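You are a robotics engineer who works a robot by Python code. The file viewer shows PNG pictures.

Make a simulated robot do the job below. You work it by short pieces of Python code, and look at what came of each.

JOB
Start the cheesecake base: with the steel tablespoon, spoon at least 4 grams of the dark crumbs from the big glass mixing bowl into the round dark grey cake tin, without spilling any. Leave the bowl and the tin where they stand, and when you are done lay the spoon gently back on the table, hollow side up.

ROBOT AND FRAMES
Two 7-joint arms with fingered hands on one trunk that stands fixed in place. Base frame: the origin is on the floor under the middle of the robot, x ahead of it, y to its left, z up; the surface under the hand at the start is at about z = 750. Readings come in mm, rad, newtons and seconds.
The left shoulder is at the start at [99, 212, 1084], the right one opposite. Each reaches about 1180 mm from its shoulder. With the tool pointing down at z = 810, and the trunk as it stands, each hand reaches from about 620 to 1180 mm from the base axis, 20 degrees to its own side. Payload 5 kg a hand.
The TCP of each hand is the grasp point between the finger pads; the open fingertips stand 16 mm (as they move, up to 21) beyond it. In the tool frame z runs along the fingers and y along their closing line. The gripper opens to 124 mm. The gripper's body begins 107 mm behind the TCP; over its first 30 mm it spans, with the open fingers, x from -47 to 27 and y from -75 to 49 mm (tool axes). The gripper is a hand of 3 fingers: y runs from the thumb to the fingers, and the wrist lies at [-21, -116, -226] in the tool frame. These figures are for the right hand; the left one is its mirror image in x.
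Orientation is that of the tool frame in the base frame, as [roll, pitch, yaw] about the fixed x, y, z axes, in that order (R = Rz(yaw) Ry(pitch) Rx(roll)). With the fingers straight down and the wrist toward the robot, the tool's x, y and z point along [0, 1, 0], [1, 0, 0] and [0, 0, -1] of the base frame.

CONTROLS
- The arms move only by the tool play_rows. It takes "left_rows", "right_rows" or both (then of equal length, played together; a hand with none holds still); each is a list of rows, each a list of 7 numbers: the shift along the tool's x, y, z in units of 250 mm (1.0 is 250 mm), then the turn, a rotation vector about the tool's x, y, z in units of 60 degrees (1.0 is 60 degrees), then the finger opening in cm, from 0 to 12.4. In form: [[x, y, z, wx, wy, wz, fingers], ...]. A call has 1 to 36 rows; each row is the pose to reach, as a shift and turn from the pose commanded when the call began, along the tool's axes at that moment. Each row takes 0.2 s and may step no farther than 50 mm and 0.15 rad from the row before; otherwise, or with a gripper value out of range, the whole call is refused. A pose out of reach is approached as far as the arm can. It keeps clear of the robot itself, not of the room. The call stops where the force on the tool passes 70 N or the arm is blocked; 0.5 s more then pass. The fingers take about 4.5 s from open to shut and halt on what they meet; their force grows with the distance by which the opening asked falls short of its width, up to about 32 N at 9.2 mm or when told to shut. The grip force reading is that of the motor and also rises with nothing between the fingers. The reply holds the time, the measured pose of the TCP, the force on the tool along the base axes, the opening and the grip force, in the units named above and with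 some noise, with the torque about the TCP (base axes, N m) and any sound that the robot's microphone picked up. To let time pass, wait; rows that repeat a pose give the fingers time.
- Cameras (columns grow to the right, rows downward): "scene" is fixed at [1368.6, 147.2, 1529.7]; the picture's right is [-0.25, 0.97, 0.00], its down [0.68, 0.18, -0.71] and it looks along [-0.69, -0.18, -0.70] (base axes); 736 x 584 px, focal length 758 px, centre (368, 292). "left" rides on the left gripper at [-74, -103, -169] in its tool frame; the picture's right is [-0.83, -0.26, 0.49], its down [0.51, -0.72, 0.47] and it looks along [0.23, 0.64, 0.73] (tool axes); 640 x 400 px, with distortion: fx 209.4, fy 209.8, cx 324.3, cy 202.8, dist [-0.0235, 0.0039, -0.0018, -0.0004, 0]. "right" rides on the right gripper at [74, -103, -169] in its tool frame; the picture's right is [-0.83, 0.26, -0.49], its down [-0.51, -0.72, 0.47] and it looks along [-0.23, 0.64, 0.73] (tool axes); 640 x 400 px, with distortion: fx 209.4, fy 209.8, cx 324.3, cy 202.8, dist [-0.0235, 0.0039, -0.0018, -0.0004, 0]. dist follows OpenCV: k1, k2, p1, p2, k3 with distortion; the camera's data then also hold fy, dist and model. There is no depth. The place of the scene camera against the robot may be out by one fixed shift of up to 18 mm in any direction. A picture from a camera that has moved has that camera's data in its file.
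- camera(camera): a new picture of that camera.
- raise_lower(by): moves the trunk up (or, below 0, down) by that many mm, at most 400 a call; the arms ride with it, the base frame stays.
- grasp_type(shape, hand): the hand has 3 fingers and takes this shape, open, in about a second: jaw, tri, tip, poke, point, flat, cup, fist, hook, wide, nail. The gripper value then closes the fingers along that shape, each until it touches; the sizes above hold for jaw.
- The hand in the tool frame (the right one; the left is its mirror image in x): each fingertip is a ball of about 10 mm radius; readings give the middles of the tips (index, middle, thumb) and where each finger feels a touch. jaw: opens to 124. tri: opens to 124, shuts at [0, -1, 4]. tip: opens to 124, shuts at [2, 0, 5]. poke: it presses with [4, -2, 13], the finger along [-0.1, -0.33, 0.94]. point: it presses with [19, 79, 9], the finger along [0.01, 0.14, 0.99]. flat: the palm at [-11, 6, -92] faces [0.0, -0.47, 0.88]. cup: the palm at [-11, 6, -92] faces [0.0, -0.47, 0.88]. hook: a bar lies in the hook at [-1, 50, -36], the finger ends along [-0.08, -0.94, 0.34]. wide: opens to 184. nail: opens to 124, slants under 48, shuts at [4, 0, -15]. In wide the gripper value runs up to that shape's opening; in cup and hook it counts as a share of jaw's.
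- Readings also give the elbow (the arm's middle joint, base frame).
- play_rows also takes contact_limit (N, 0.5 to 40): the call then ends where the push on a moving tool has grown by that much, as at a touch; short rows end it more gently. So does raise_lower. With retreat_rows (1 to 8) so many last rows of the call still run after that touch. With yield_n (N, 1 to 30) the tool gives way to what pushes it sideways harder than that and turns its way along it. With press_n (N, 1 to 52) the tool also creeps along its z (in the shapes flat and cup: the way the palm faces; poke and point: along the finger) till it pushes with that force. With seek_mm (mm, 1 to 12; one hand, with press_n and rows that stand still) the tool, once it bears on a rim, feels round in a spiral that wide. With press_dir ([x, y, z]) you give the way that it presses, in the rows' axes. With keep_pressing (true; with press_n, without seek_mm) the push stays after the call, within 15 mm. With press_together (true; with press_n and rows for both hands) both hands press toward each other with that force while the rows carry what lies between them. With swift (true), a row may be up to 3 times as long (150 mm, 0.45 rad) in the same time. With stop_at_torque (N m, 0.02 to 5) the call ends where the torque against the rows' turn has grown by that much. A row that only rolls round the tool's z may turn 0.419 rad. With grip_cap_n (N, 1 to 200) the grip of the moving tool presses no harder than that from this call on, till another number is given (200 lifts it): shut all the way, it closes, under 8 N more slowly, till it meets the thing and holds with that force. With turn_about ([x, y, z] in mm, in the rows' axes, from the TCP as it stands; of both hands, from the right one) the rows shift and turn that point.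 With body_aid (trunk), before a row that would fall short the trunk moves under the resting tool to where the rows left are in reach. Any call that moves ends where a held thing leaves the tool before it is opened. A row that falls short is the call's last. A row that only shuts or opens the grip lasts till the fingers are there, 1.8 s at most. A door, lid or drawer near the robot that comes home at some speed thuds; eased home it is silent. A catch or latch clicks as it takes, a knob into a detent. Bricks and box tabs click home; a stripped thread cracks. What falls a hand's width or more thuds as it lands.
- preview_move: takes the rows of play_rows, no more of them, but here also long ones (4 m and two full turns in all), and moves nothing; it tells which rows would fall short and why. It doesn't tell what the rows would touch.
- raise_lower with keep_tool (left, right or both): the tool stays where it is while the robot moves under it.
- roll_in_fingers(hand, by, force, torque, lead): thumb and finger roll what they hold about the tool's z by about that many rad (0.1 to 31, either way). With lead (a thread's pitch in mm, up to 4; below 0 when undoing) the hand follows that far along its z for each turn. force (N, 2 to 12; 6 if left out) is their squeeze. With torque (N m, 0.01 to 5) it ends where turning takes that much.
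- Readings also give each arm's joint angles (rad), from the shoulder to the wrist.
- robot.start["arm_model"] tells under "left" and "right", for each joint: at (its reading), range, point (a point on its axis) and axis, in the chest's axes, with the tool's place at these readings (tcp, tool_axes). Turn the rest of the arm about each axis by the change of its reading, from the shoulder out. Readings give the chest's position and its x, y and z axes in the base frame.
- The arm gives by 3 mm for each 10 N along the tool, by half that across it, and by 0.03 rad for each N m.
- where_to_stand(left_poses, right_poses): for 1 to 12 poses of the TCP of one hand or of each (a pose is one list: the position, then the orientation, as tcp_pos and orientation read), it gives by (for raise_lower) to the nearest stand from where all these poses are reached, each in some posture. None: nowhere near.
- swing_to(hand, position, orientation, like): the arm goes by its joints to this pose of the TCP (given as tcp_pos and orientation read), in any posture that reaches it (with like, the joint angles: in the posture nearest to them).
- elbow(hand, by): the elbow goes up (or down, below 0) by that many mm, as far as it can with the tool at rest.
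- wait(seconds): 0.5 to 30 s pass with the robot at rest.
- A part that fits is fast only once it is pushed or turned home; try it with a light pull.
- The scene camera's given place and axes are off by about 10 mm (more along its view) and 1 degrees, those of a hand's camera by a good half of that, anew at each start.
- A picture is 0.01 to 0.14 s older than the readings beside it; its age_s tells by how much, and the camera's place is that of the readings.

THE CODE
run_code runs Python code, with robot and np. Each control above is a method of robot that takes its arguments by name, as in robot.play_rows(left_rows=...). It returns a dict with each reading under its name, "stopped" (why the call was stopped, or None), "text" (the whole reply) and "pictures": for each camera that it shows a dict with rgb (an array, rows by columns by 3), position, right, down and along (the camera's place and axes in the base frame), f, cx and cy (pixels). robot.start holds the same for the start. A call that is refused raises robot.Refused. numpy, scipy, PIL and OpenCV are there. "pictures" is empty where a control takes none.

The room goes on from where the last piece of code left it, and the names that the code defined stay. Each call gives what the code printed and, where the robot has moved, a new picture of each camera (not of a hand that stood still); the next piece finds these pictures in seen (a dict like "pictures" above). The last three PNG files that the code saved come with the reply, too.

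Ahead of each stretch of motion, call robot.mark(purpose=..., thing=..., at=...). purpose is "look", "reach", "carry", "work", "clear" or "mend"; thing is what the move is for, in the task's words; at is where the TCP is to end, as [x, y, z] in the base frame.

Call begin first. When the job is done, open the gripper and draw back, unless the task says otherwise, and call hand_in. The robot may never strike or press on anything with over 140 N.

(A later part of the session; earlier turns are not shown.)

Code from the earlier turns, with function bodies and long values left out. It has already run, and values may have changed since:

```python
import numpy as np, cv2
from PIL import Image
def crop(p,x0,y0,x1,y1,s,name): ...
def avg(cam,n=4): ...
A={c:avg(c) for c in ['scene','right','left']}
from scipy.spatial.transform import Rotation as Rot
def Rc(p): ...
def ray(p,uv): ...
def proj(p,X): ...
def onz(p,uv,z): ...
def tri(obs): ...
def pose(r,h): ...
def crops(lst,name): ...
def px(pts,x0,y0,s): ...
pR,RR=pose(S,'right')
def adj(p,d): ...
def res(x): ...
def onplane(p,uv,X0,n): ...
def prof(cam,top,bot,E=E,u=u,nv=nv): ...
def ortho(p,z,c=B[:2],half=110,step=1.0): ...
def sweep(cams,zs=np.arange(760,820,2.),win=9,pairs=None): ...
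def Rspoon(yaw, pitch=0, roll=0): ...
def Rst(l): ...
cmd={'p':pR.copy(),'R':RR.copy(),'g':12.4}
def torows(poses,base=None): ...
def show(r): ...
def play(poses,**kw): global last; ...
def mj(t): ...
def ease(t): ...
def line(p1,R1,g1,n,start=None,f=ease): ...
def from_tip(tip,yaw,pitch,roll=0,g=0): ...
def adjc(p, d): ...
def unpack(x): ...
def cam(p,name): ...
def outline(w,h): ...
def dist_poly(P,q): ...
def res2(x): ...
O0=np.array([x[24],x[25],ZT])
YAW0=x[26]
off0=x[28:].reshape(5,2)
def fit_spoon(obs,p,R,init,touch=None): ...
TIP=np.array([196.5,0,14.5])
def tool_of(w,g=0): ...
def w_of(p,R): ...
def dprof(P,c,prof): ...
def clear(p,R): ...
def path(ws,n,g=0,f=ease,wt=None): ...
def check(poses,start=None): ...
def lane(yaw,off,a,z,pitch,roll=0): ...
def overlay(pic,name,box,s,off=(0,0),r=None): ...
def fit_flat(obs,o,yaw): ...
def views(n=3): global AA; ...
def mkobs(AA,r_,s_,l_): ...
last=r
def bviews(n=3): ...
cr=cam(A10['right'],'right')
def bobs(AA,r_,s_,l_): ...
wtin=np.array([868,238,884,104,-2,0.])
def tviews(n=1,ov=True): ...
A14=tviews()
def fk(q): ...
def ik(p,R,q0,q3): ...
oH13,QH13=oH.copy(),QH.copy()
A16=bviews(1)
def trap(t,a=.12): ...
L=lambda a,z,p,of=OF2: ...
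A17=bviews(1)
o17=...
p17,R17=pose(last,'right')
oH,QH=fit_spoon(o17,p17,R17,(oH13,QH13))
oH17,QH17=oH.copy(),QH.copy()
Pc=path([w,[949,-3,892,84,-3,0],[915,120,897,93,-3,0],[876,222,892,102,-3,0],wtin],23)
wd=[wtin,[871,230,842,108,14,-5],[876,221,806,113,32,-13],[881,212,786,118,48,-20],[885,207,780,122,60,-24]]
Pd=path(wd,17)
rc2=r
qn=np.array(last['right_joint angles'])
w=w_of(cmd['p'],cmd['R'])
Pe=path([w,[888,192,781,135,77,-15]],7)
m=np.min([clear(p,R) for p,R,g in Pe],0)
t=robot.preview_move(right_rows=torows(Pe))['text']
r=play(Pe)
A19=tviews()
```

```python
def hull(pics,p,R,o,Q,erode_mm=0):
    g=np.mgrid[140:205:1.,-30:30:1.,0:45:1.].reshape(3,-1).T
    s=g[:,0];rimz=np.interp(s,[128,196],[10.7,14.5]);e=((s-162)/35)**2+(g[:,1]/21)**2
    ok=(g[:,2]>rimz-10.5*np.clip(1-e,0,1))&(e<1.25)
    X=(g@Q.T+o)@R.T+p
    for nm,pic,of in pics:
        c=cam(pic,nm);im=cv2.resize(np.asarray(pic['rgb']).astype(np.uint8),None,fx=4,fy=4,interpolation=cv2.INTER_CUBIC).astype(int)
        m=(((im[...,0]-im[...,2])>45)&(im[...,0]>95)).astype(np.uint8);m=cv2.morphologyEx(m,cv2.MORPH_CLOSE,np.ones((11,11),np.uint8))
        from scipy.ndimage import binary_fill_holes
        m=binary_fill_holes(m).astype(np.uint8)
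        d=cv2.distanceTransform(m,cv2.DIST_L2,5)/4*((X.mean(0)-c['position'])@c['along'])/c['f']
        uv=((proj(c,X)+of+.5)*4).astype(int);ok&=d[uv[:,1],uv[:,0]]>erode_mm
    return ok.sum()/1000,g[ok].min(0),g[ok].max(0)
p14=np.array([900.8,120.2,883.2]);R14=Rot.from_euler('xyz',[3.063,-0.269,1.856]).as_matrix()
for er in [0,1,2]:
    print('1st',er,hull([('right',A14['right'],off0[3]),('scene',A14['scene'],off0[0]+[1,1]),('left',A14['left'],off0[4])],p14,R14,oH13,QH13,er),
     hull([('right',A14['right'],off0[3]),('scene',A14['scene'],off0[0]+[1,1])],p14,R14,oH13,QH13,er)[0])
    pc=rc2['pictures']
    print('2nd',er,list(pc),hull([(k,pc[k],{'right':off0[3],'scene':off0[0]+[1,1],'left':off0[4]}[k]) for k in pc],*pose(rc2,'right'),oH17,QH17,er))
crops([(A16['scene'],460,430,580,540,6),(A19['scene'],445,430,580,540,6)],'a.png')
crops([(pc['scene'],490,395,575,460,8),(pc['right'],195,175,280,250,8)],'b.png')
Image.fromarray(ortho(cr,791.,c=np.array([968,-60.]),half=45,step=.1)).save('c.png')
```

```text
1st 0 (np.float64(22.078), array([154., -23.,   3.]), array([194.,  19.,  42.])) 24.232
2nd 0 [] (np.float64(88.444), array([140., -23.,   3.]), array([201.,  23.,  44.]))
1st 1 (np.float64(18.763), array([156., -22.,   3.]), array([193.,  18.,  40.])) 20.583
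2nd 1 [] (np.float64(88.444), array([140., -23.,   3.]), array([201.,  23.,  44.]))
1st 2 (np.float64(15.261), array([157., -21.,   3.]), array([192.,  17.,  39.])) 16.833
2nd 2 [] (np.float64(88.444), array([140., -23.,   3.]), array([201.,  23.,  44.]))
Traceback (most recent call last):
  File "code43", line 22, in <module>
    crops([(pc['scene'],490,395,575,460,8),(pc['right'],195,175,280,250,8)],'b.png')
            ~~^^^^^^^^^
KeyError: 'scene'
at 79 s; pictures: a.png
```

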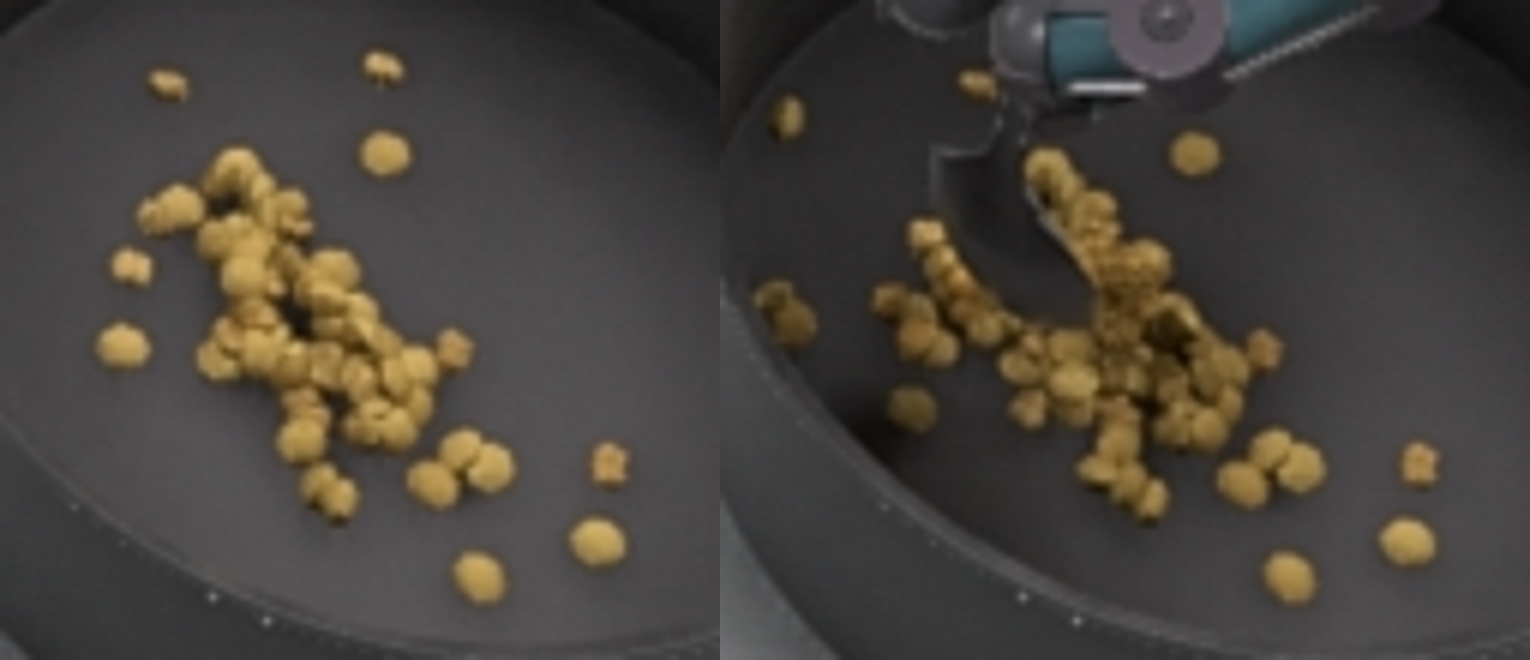

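```python
w=w_of(cmd['p'],cmd['R'])
tip0=O0+Rspoon(YAW0)@TIP
wl=np.r_[tip0,YAW0,2,0.5]
wl[2]+=770.0-tool_of(wl)[0][2]
print(wl,tool_of(wl)[0],Rot.from_matrix(tool_of(wl)[1]).as_euler('xyz'))
ws=[w,[878,178,835,127,58,-15],[835,140,872,120,36,-9],[745,60,862,118,16,-3],[660,-15,815,119,5,0],wl+[0,0,12,0,0,0]]
P=path(ws,27,f=lambda t:trap(t,.25))
check(P)
t=robot.preview_move(right_rows=torows(P))['text'];print(t)
```

```text
[634.747 -36.159 761.861 119.679   2.      0.5  ] [ 697.056 -141.982  770.   ] [ 3.107 -0.166  2.12 ]
[888. 192. 782. 135.  77. -15.] step 2 0.008 [136. 128.  29.  73.  32.  17.]
[888. 191. 787. 134.  75. -15.] step 5 0.025 [134. 127.  33.  75.  37.  17.]
[887. 190. 793. 133.  73. -15.] step 8 0.041 [131. 126.  37.  78.  43.  17.]
[886. 189. 803. 132.  70. -15.] step 10 0.056 [127. 123.  38.  82.  53.  17.]
[884. 186. 814. 130.  66. -15.] step 13 0.071 [123. 120.  39.  88.  64.  22.]
[881. 182. 826. 129.  62. -15.] step 14 0.085 [118. 115.  41.  95.  76.  34.]
[877. 177. 838. 127.  57. -15.] step 16 0.097 [112. 110.  43. 101.  87.  49.]
[870. 170. 850. 125.  51. -14.] step 18 0.108 [107. 104.  46. 107.  99.  67.]
[859. 161. 861. 123.  46. -12.] step 20 0.112 [102.  99.  49. 113. 110.  88.]
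[847. 151. 869. 121.  41. -11.] step 20 0.106 [ 96.  93.  51. 117. 118. 107.]
[835. 140. 872. 120.  36.  -9.] step 21 0.090 [ 88.  85.  50. 118. 122. 121.]
[822. 128. 872. 119.  32.  -8.] step 22 0.078 [ 81.  75.  49. 119. 121. 139.]
[806. 114. 870. 119.  28.  -7.] step 24 0.074 [ 74.  66.  52. 122. 119. 160.]
[790. 100. 869. 119.  24.  -5.] step 26 0.069 [ 69.  57.  60. 129. 116. 171.]
[772.  84. 866. 118.  21.  -4.] step 26 0.063 [ 61.  48.  74. 139. 113. 185.]
[755.  69. 864. 118.  18.  -3.] step 26 0.057 [ 54.  39.  90. 151. 109. 200.]
[738.  54. 860. 118.  15.  -3.] step 25 0.050 [ 45.  30. 109. 164. 104. 217.]
[720.  38. 854. 118.  12.  -2.] step 26 0.046 [ 36.  26. 129. 178.  97. 237.]
[702.  22. 846. 118.  10.  -1.] step 28 0.043 [ 40.  26. 150. 192.  87. 259.]
[684.   6. 835. 119.   8.  -1.] step 28 0.039 [ 57.  30. 171. 205.  75. 282.]
[669.  -8. 823. 119.   6.  -0.] step 26 0.033 [ 78.  30. 191. 218.  62. 304.]
[657. -18. 812. 119.   5.   0.] step 21 0.025 [ 96.  36. 206. 228.  50. 322.]
[648. -25. 800. 119.   4.   0.] step 18 0.019 [111.  45. 218. 236.  37. 337.]
[642. -30. 789. 119.   3.   0.] step 15 0.013 [122.  53. 227. 242.  26. 349.]
[638. -34. 781. 120.   2.   0.] step 11 0.009 [129.  60. 233. 246.  17. 358.]
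[636. -36. 776. 120.   2.   0.] step 6 0.005 [134.  64. 237. 248.  12. 363.]
[635. -36. 774. 120.   2.   1.] step 2 0.002 [136.  66. 238. 249.  10. 365.]
every row is in reach
right fingertips at the last pose, as now bent (base frame): [[703.0, -129.0, 778.0], [716.0, -147.0, 774.0], [686.0, -149.0, 778.0]]
at 79 s; pictures: scene
```

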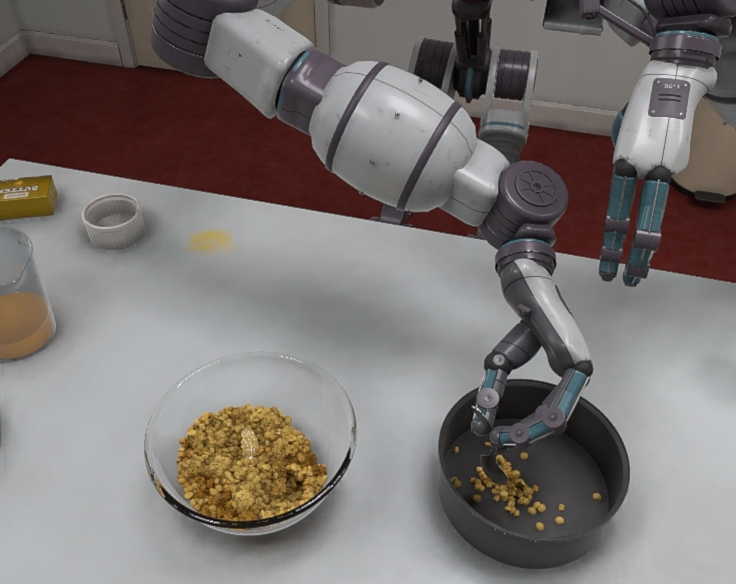

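```python
wl=np.r_[tip0,YAW0,0.7,0.5]
wl[2]+=770.0-tool_of(wl)[0][2]
ws[-1]=wl+[0,0,12,0,0,0]
P=path(ws,27,f=lambda t:trap(t,.25))
print(wl,np.min([clear(p,R) for p,R,g in P],0))
t=robot.preview_move(right_rows=torows(P))['text'];assert 'every row is in reach' in t
robot.mark(purpose='carry',thing='steel tablespoon back to the table',at=[float(v) for v in tool_of(wl)[0]])
r=play(P)
print(cmd['p']-pose(last,'right')[0])
A20=views(1)
```

```text
[634.747 -36.159 764.649 119.679   0.7     0.5  ] [35.685 25.731 29.286 72.794 12.318 16.666]
{'stopped': None, 't': 85.1, 'right_tcp_pos': [698.3, -142.6, 781.0], 'right_orientation': [3.107, -0.186, 2.122], 'right_contact_force': [-0.6, -0.5, -0.4], 'right_torque': [-0.01, -0.03, 0.01], 'right_opening': 3.9, 'right_grasp_force': 10.3, 'right_shape': 'jaw', 'right_fingertips': [[7.5, 11.3, 4.6], [-15.6, 12.2, 4.9], [1.0, -14.0, 4.0]], 'right_touch': [[8.3, 4.0, 3.9], [-14.8, 3.8, 4.6], [-0.5, -6.6, 3.5]], 'right_joint angles': [2.091, 1.063, -1.637, 2.065, -1.915, 0.775, -2.513], 'right_elbow': [362.9, -612.8, 1050.0], 'chest position': [83.0, -0.4, 1094.4]}
["right joints allow a turn about the tool's z of: [5.76, -0.175]"]
[-1.169  0.485  1.   ]
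at 85 s; pictures: scene, right, a.png, b.png, c.png
```

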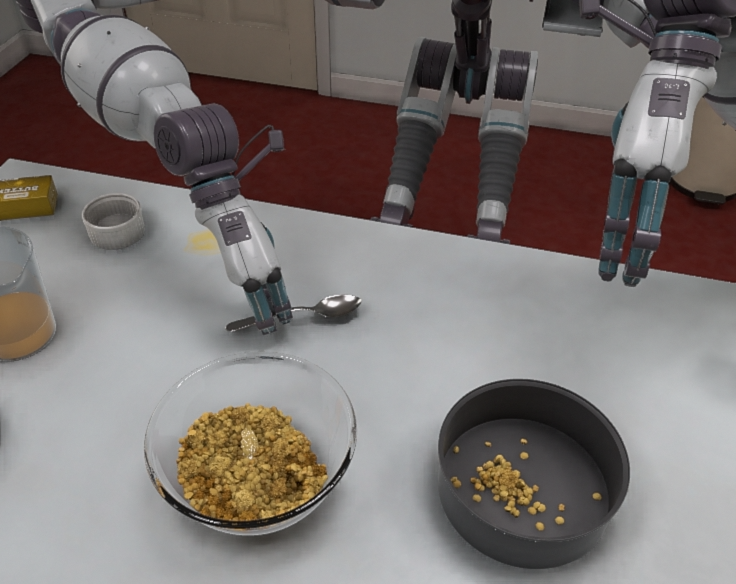

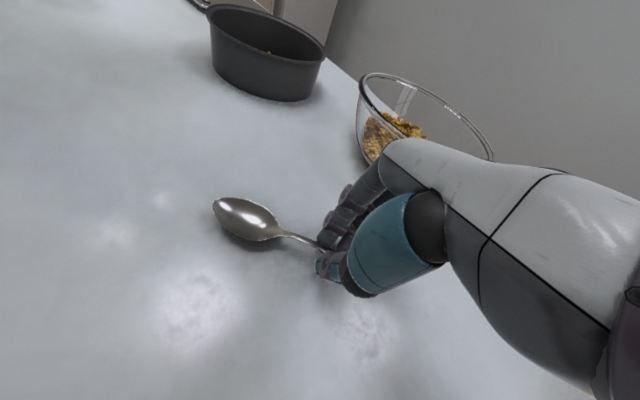

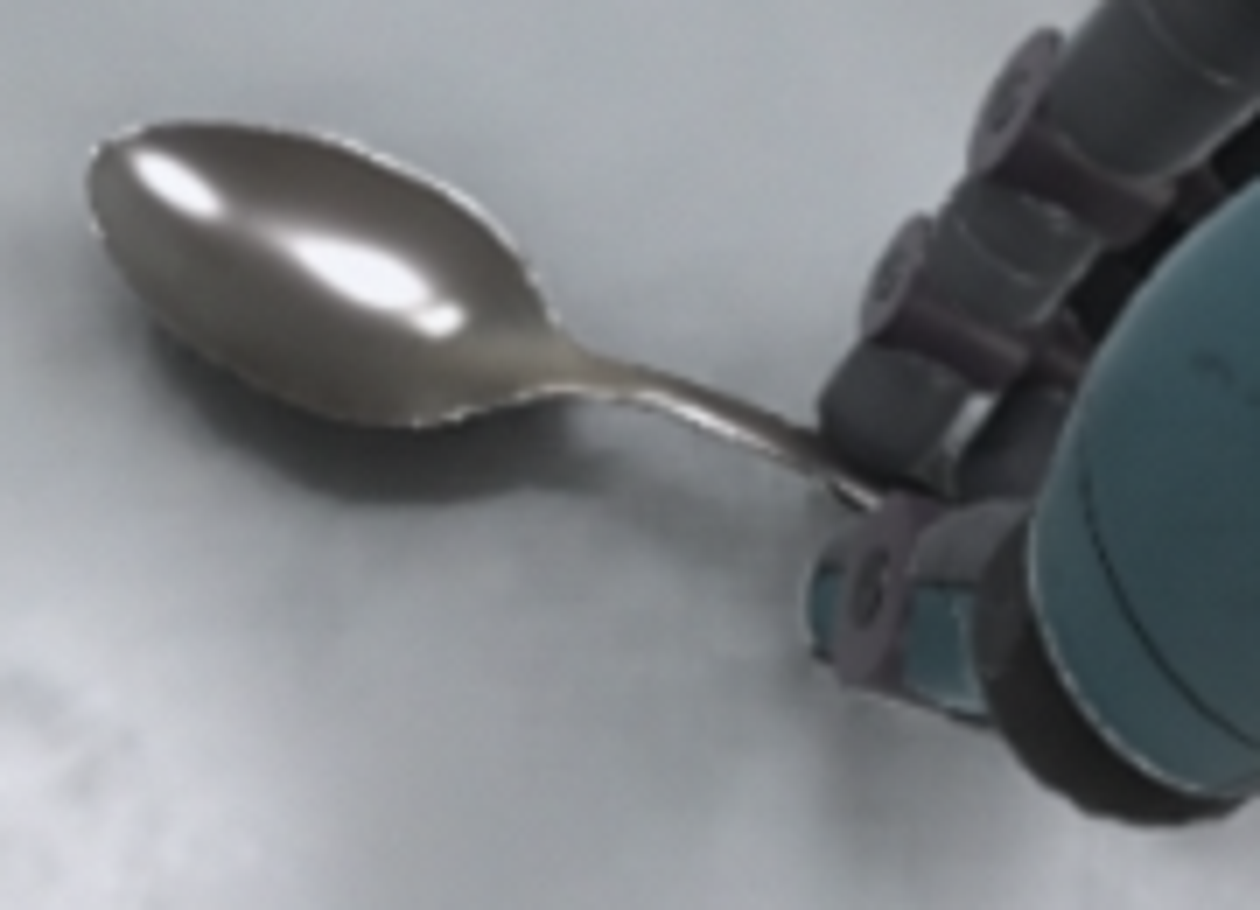

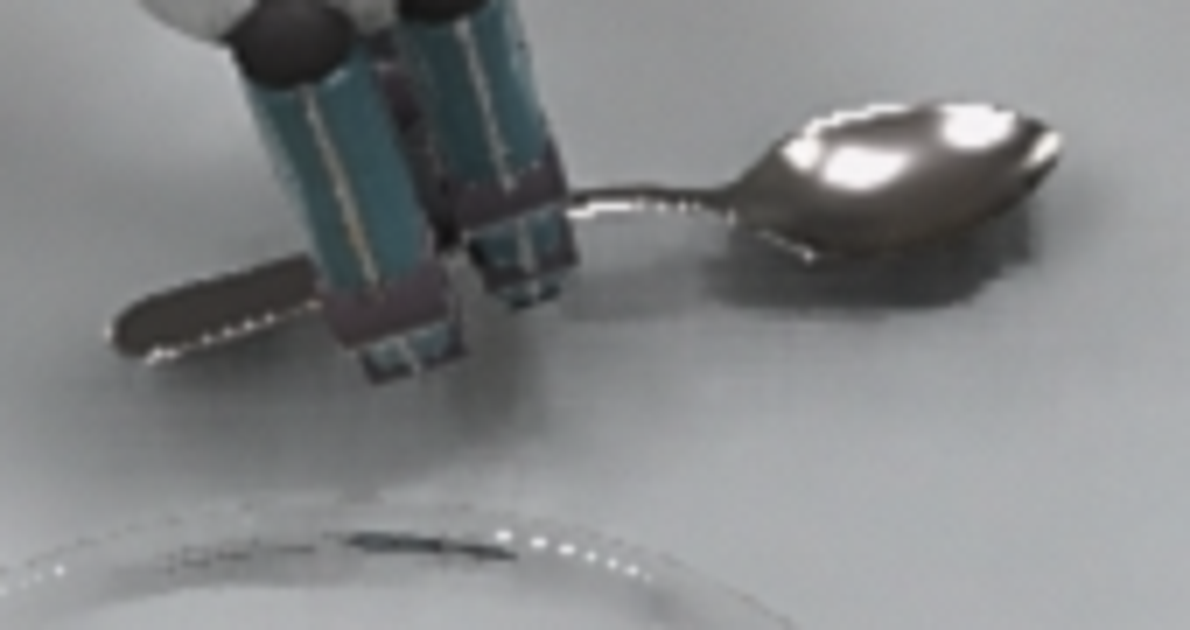

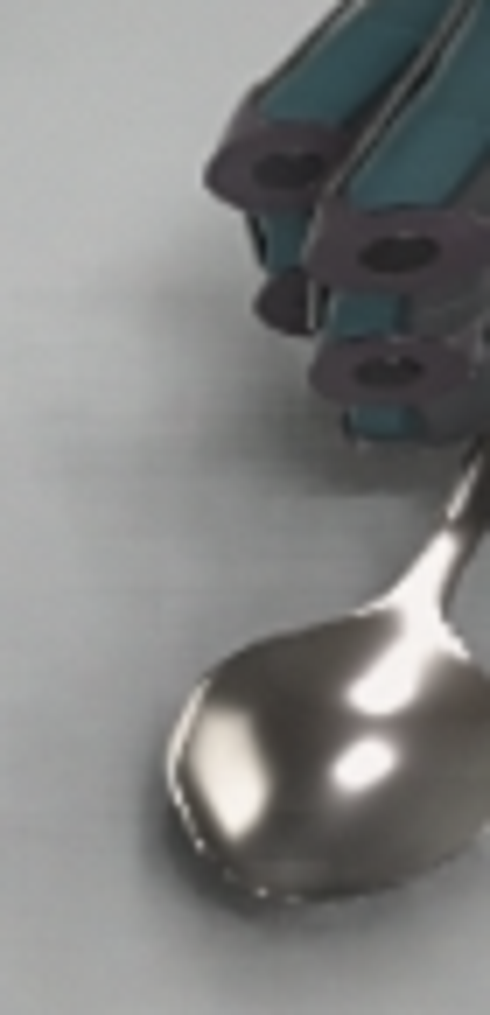

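```python
p,R=cmd['p'].copy(),cmd['R'].copy()
P=[(p-[0,0,d],R,0) for d in [2,4.5,6.8,8.4,9.5,10.4,11.1,11.7,12.2]]
r=play(P,contact_limit=1.5)
A21=views(1)
```

```text
{'stopped': None, 't': 87.1, 'right_tcp_pos': [698.3, -142.6, 769.8], 'right_orientation': [3.107, -0.186, 2.122], 'right_contact_force': [0.2, -0.8, 0.4], 'right_torque': [0.01, -0.03, -0.02], 'right_opening': 3.9, 'right_grasp_force': 9.5, 'right_shape': 'jaw', 'right_fingertips': [[7.5, 11.3, 4.6], [-15.6, 12.2, 4.9], [1.0, -14.0, 4.0]], 'right_touch': [[7.6, 3.8, 4.9], [-15.4, 4.1, 5.3], [0.5, -6.3, 3.4]], 'right_joint angles': [2.079, 1.056, -1.653, 2.054, -1.936, 0.756, -2.506], 'right_elbow': [364.2, -609.9, 1048.9], 'chest position': [83.2, -0.0, 1095.8]}
["right joints allow a turn about the tool's z of: [5.76, -0.175]"]
at 87 s; pictures: scene, right, a.png, b.png, c.png
```

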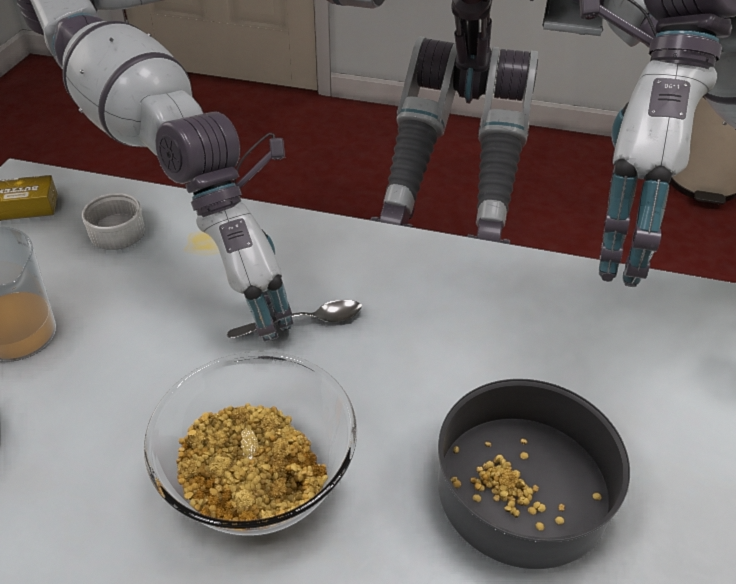

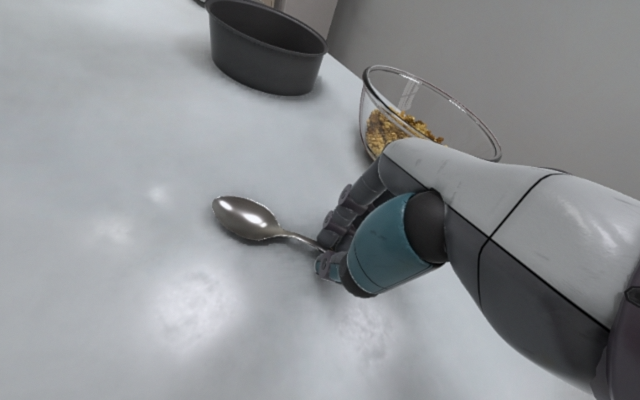

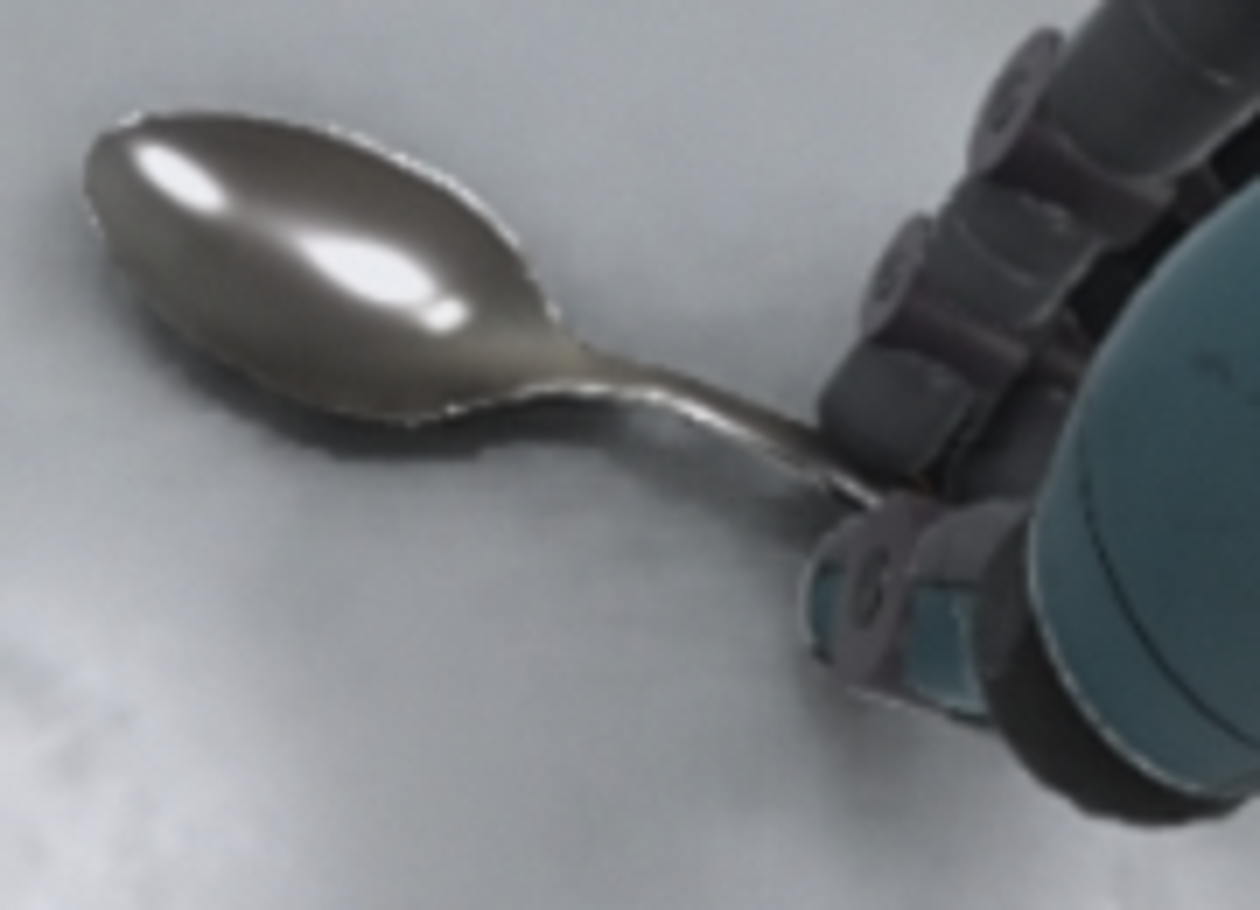

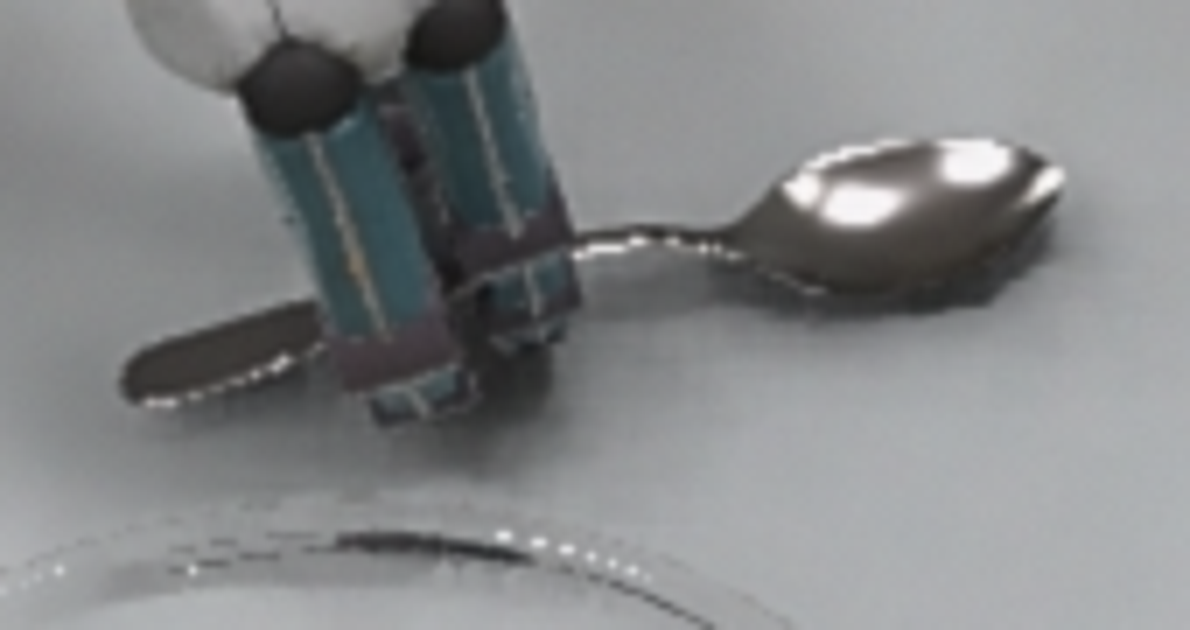

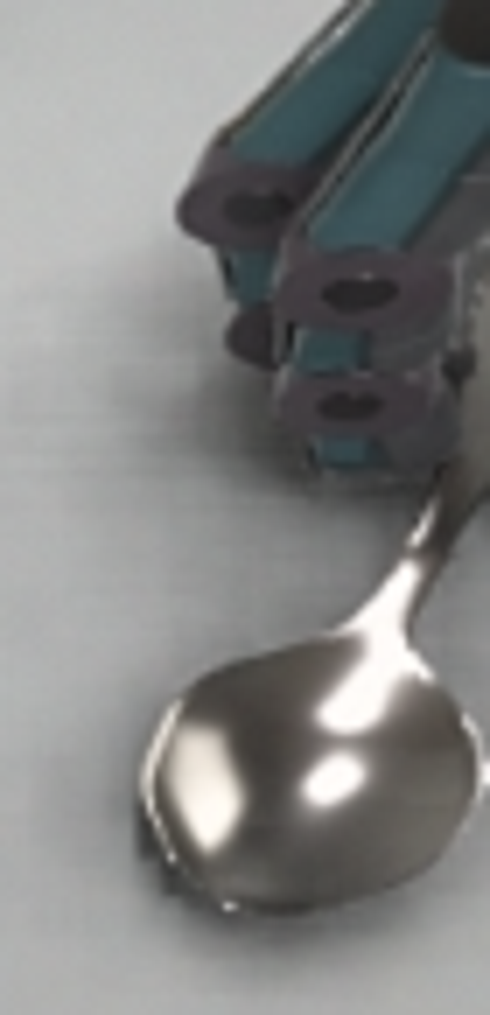

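```python
p,R=cmd['p'].copy(),cmd['R'].copy()
pend=np.array([640,-235,950.])
robot.mark(purpose='clear',thing='steel tablespoon',at=[float(v) for v in pend])
P=[(p,R,2.6)]
rv=Rot.from_matrix(R.T@RR).as_rotvec()
n=17
for t in np.arange(1,n+1)/n:
    e=ease(t);h=e**2
    P.append((np.r_[p[:2]+(pend[:2]-p[:2])*h,p[2]+(pend[2]-p[2])*e],R@Rot.from_rotvec(rv*h).as_matrix(),12.4))
r=play(P)
F={c:avg(c,2) for c in ['right','left','scene']}
crop(F['scene'],120,270,660,584,3,'a.png')
crops([(F['right'],0,0,400,330,2),(F['left'],290,0,640,330,2)],'b.png')
d=np.abs(F['scene']['rgb'].astype(int)-A['scene']['rgb'].astype(int)).max(2)
Image.fromarray(np.clip(d*4,0,255).astype(np.uint8)).resize((1472,1168)).save('c.png')
```

```text
{'stopped': None, 't': 92.1, 'right_tcp_pos': [640.2, -233.9, 949.6], 'right_orientation': [3.137, 0.001, 1.575], 'right_contact_force': [-0.6, -0.3, -0.2], 'right_torque': [0.02, -0.01, 0.03], 'right_opening': 117.6, 'right_grasp_force': 0.1, 'right_shape': 'jaw', 'right_fingertips': [[9.0, 70.2, 3.6], [-15.6, 70.2, 5.0], [-0.2, -72.9, 2.0]], 'right_joint angles': [2.379, 1.182, -1.536, 2.316, -1.981, 1.398, -1.977], 'right_elbow': [309.3, -640.8, 1123.3], 'chest position': [83.1, 0.1, 1096.1]}
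["right joints allow a turn about the tool's z of: [5.236, -0.698]"]
at 95 s; pictures: scene, right, a.png, b.png, c.png
```

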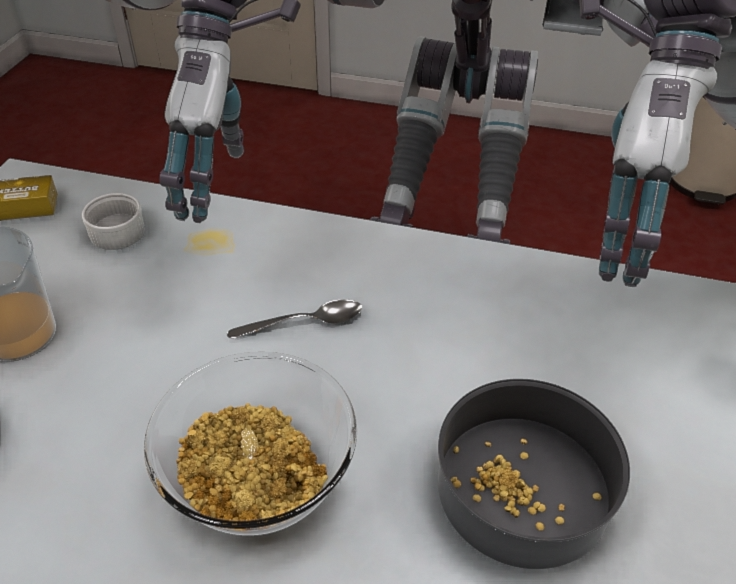

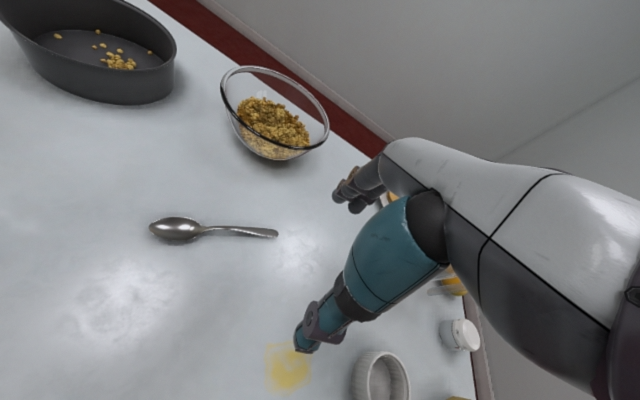

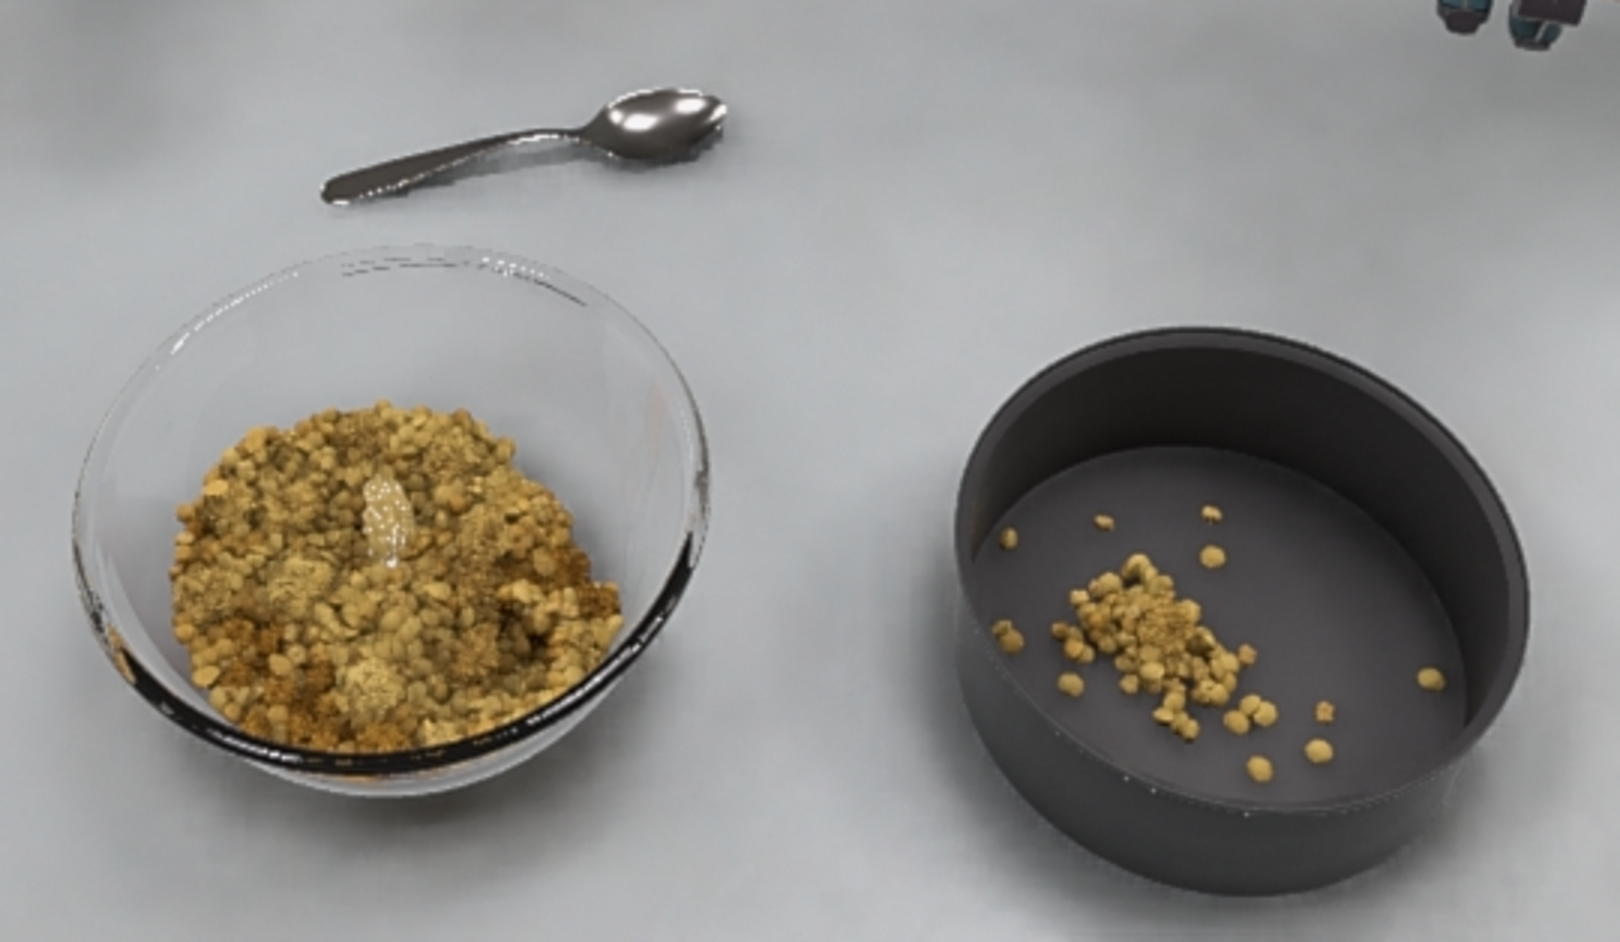

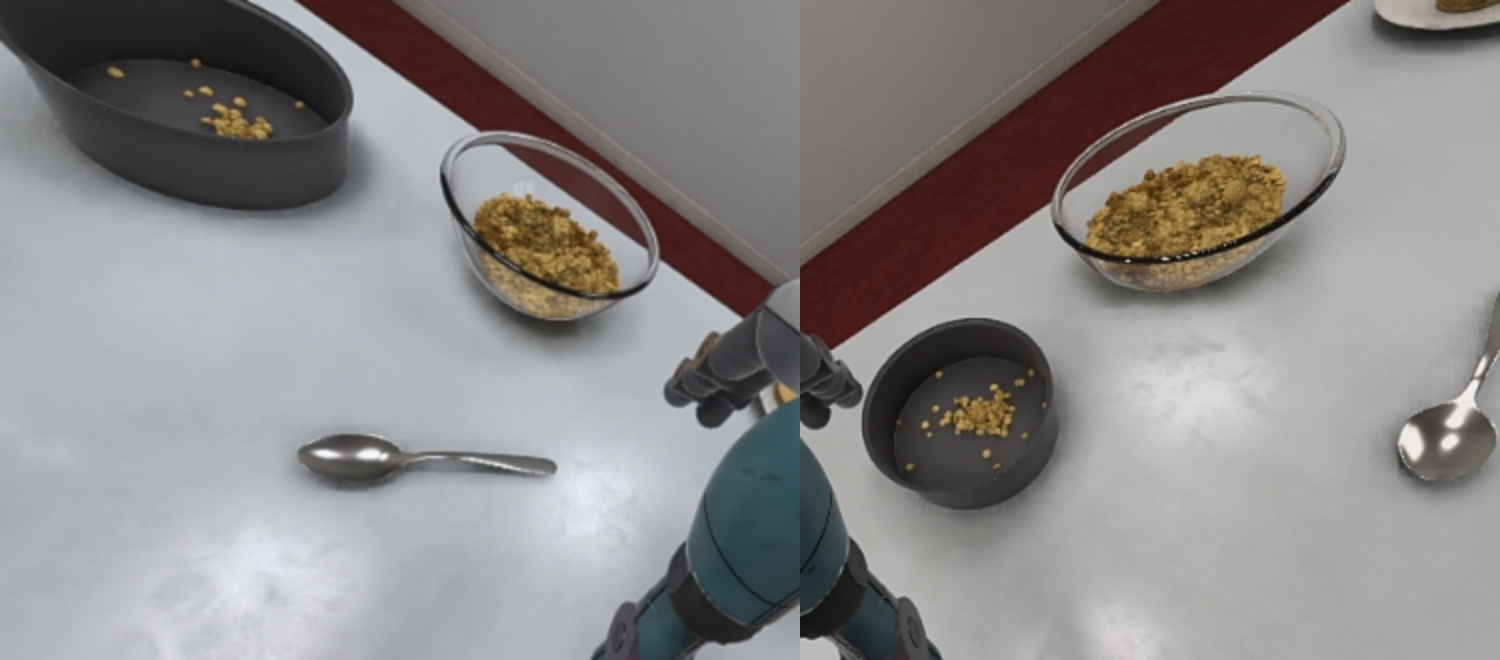

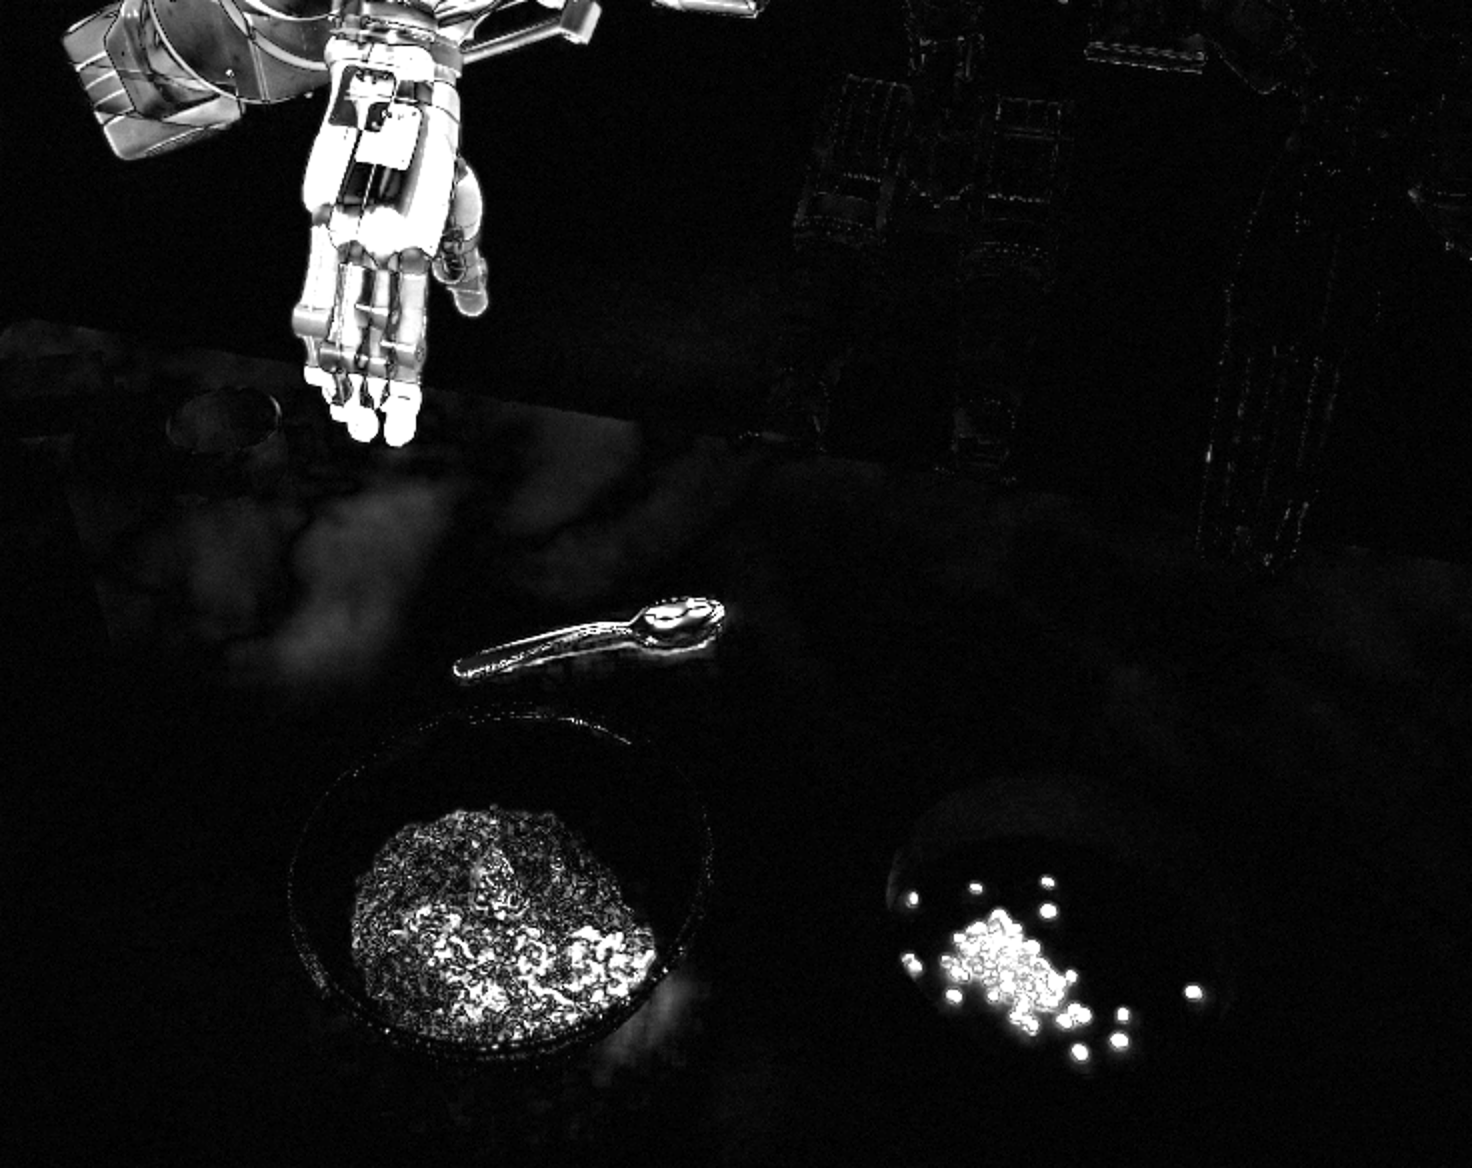

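```python
ims=[]
for i in range(3):
    q=robot.camera(camera='scene');ims.append((q['pictures']['scene'],215,285,375,350,3));print(q.get('t'),q.get('right_opening'))
crops(ims,'a.png')
```

```text
None None
None None
None None
at 98 s; pictures: a.png
```

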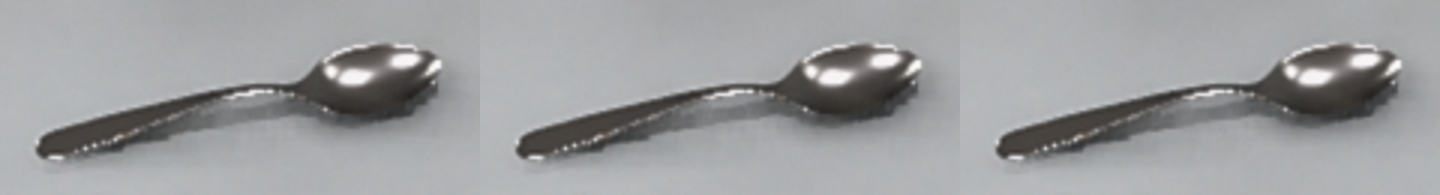

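Request:
hand_in()

```text
Handed in.
```

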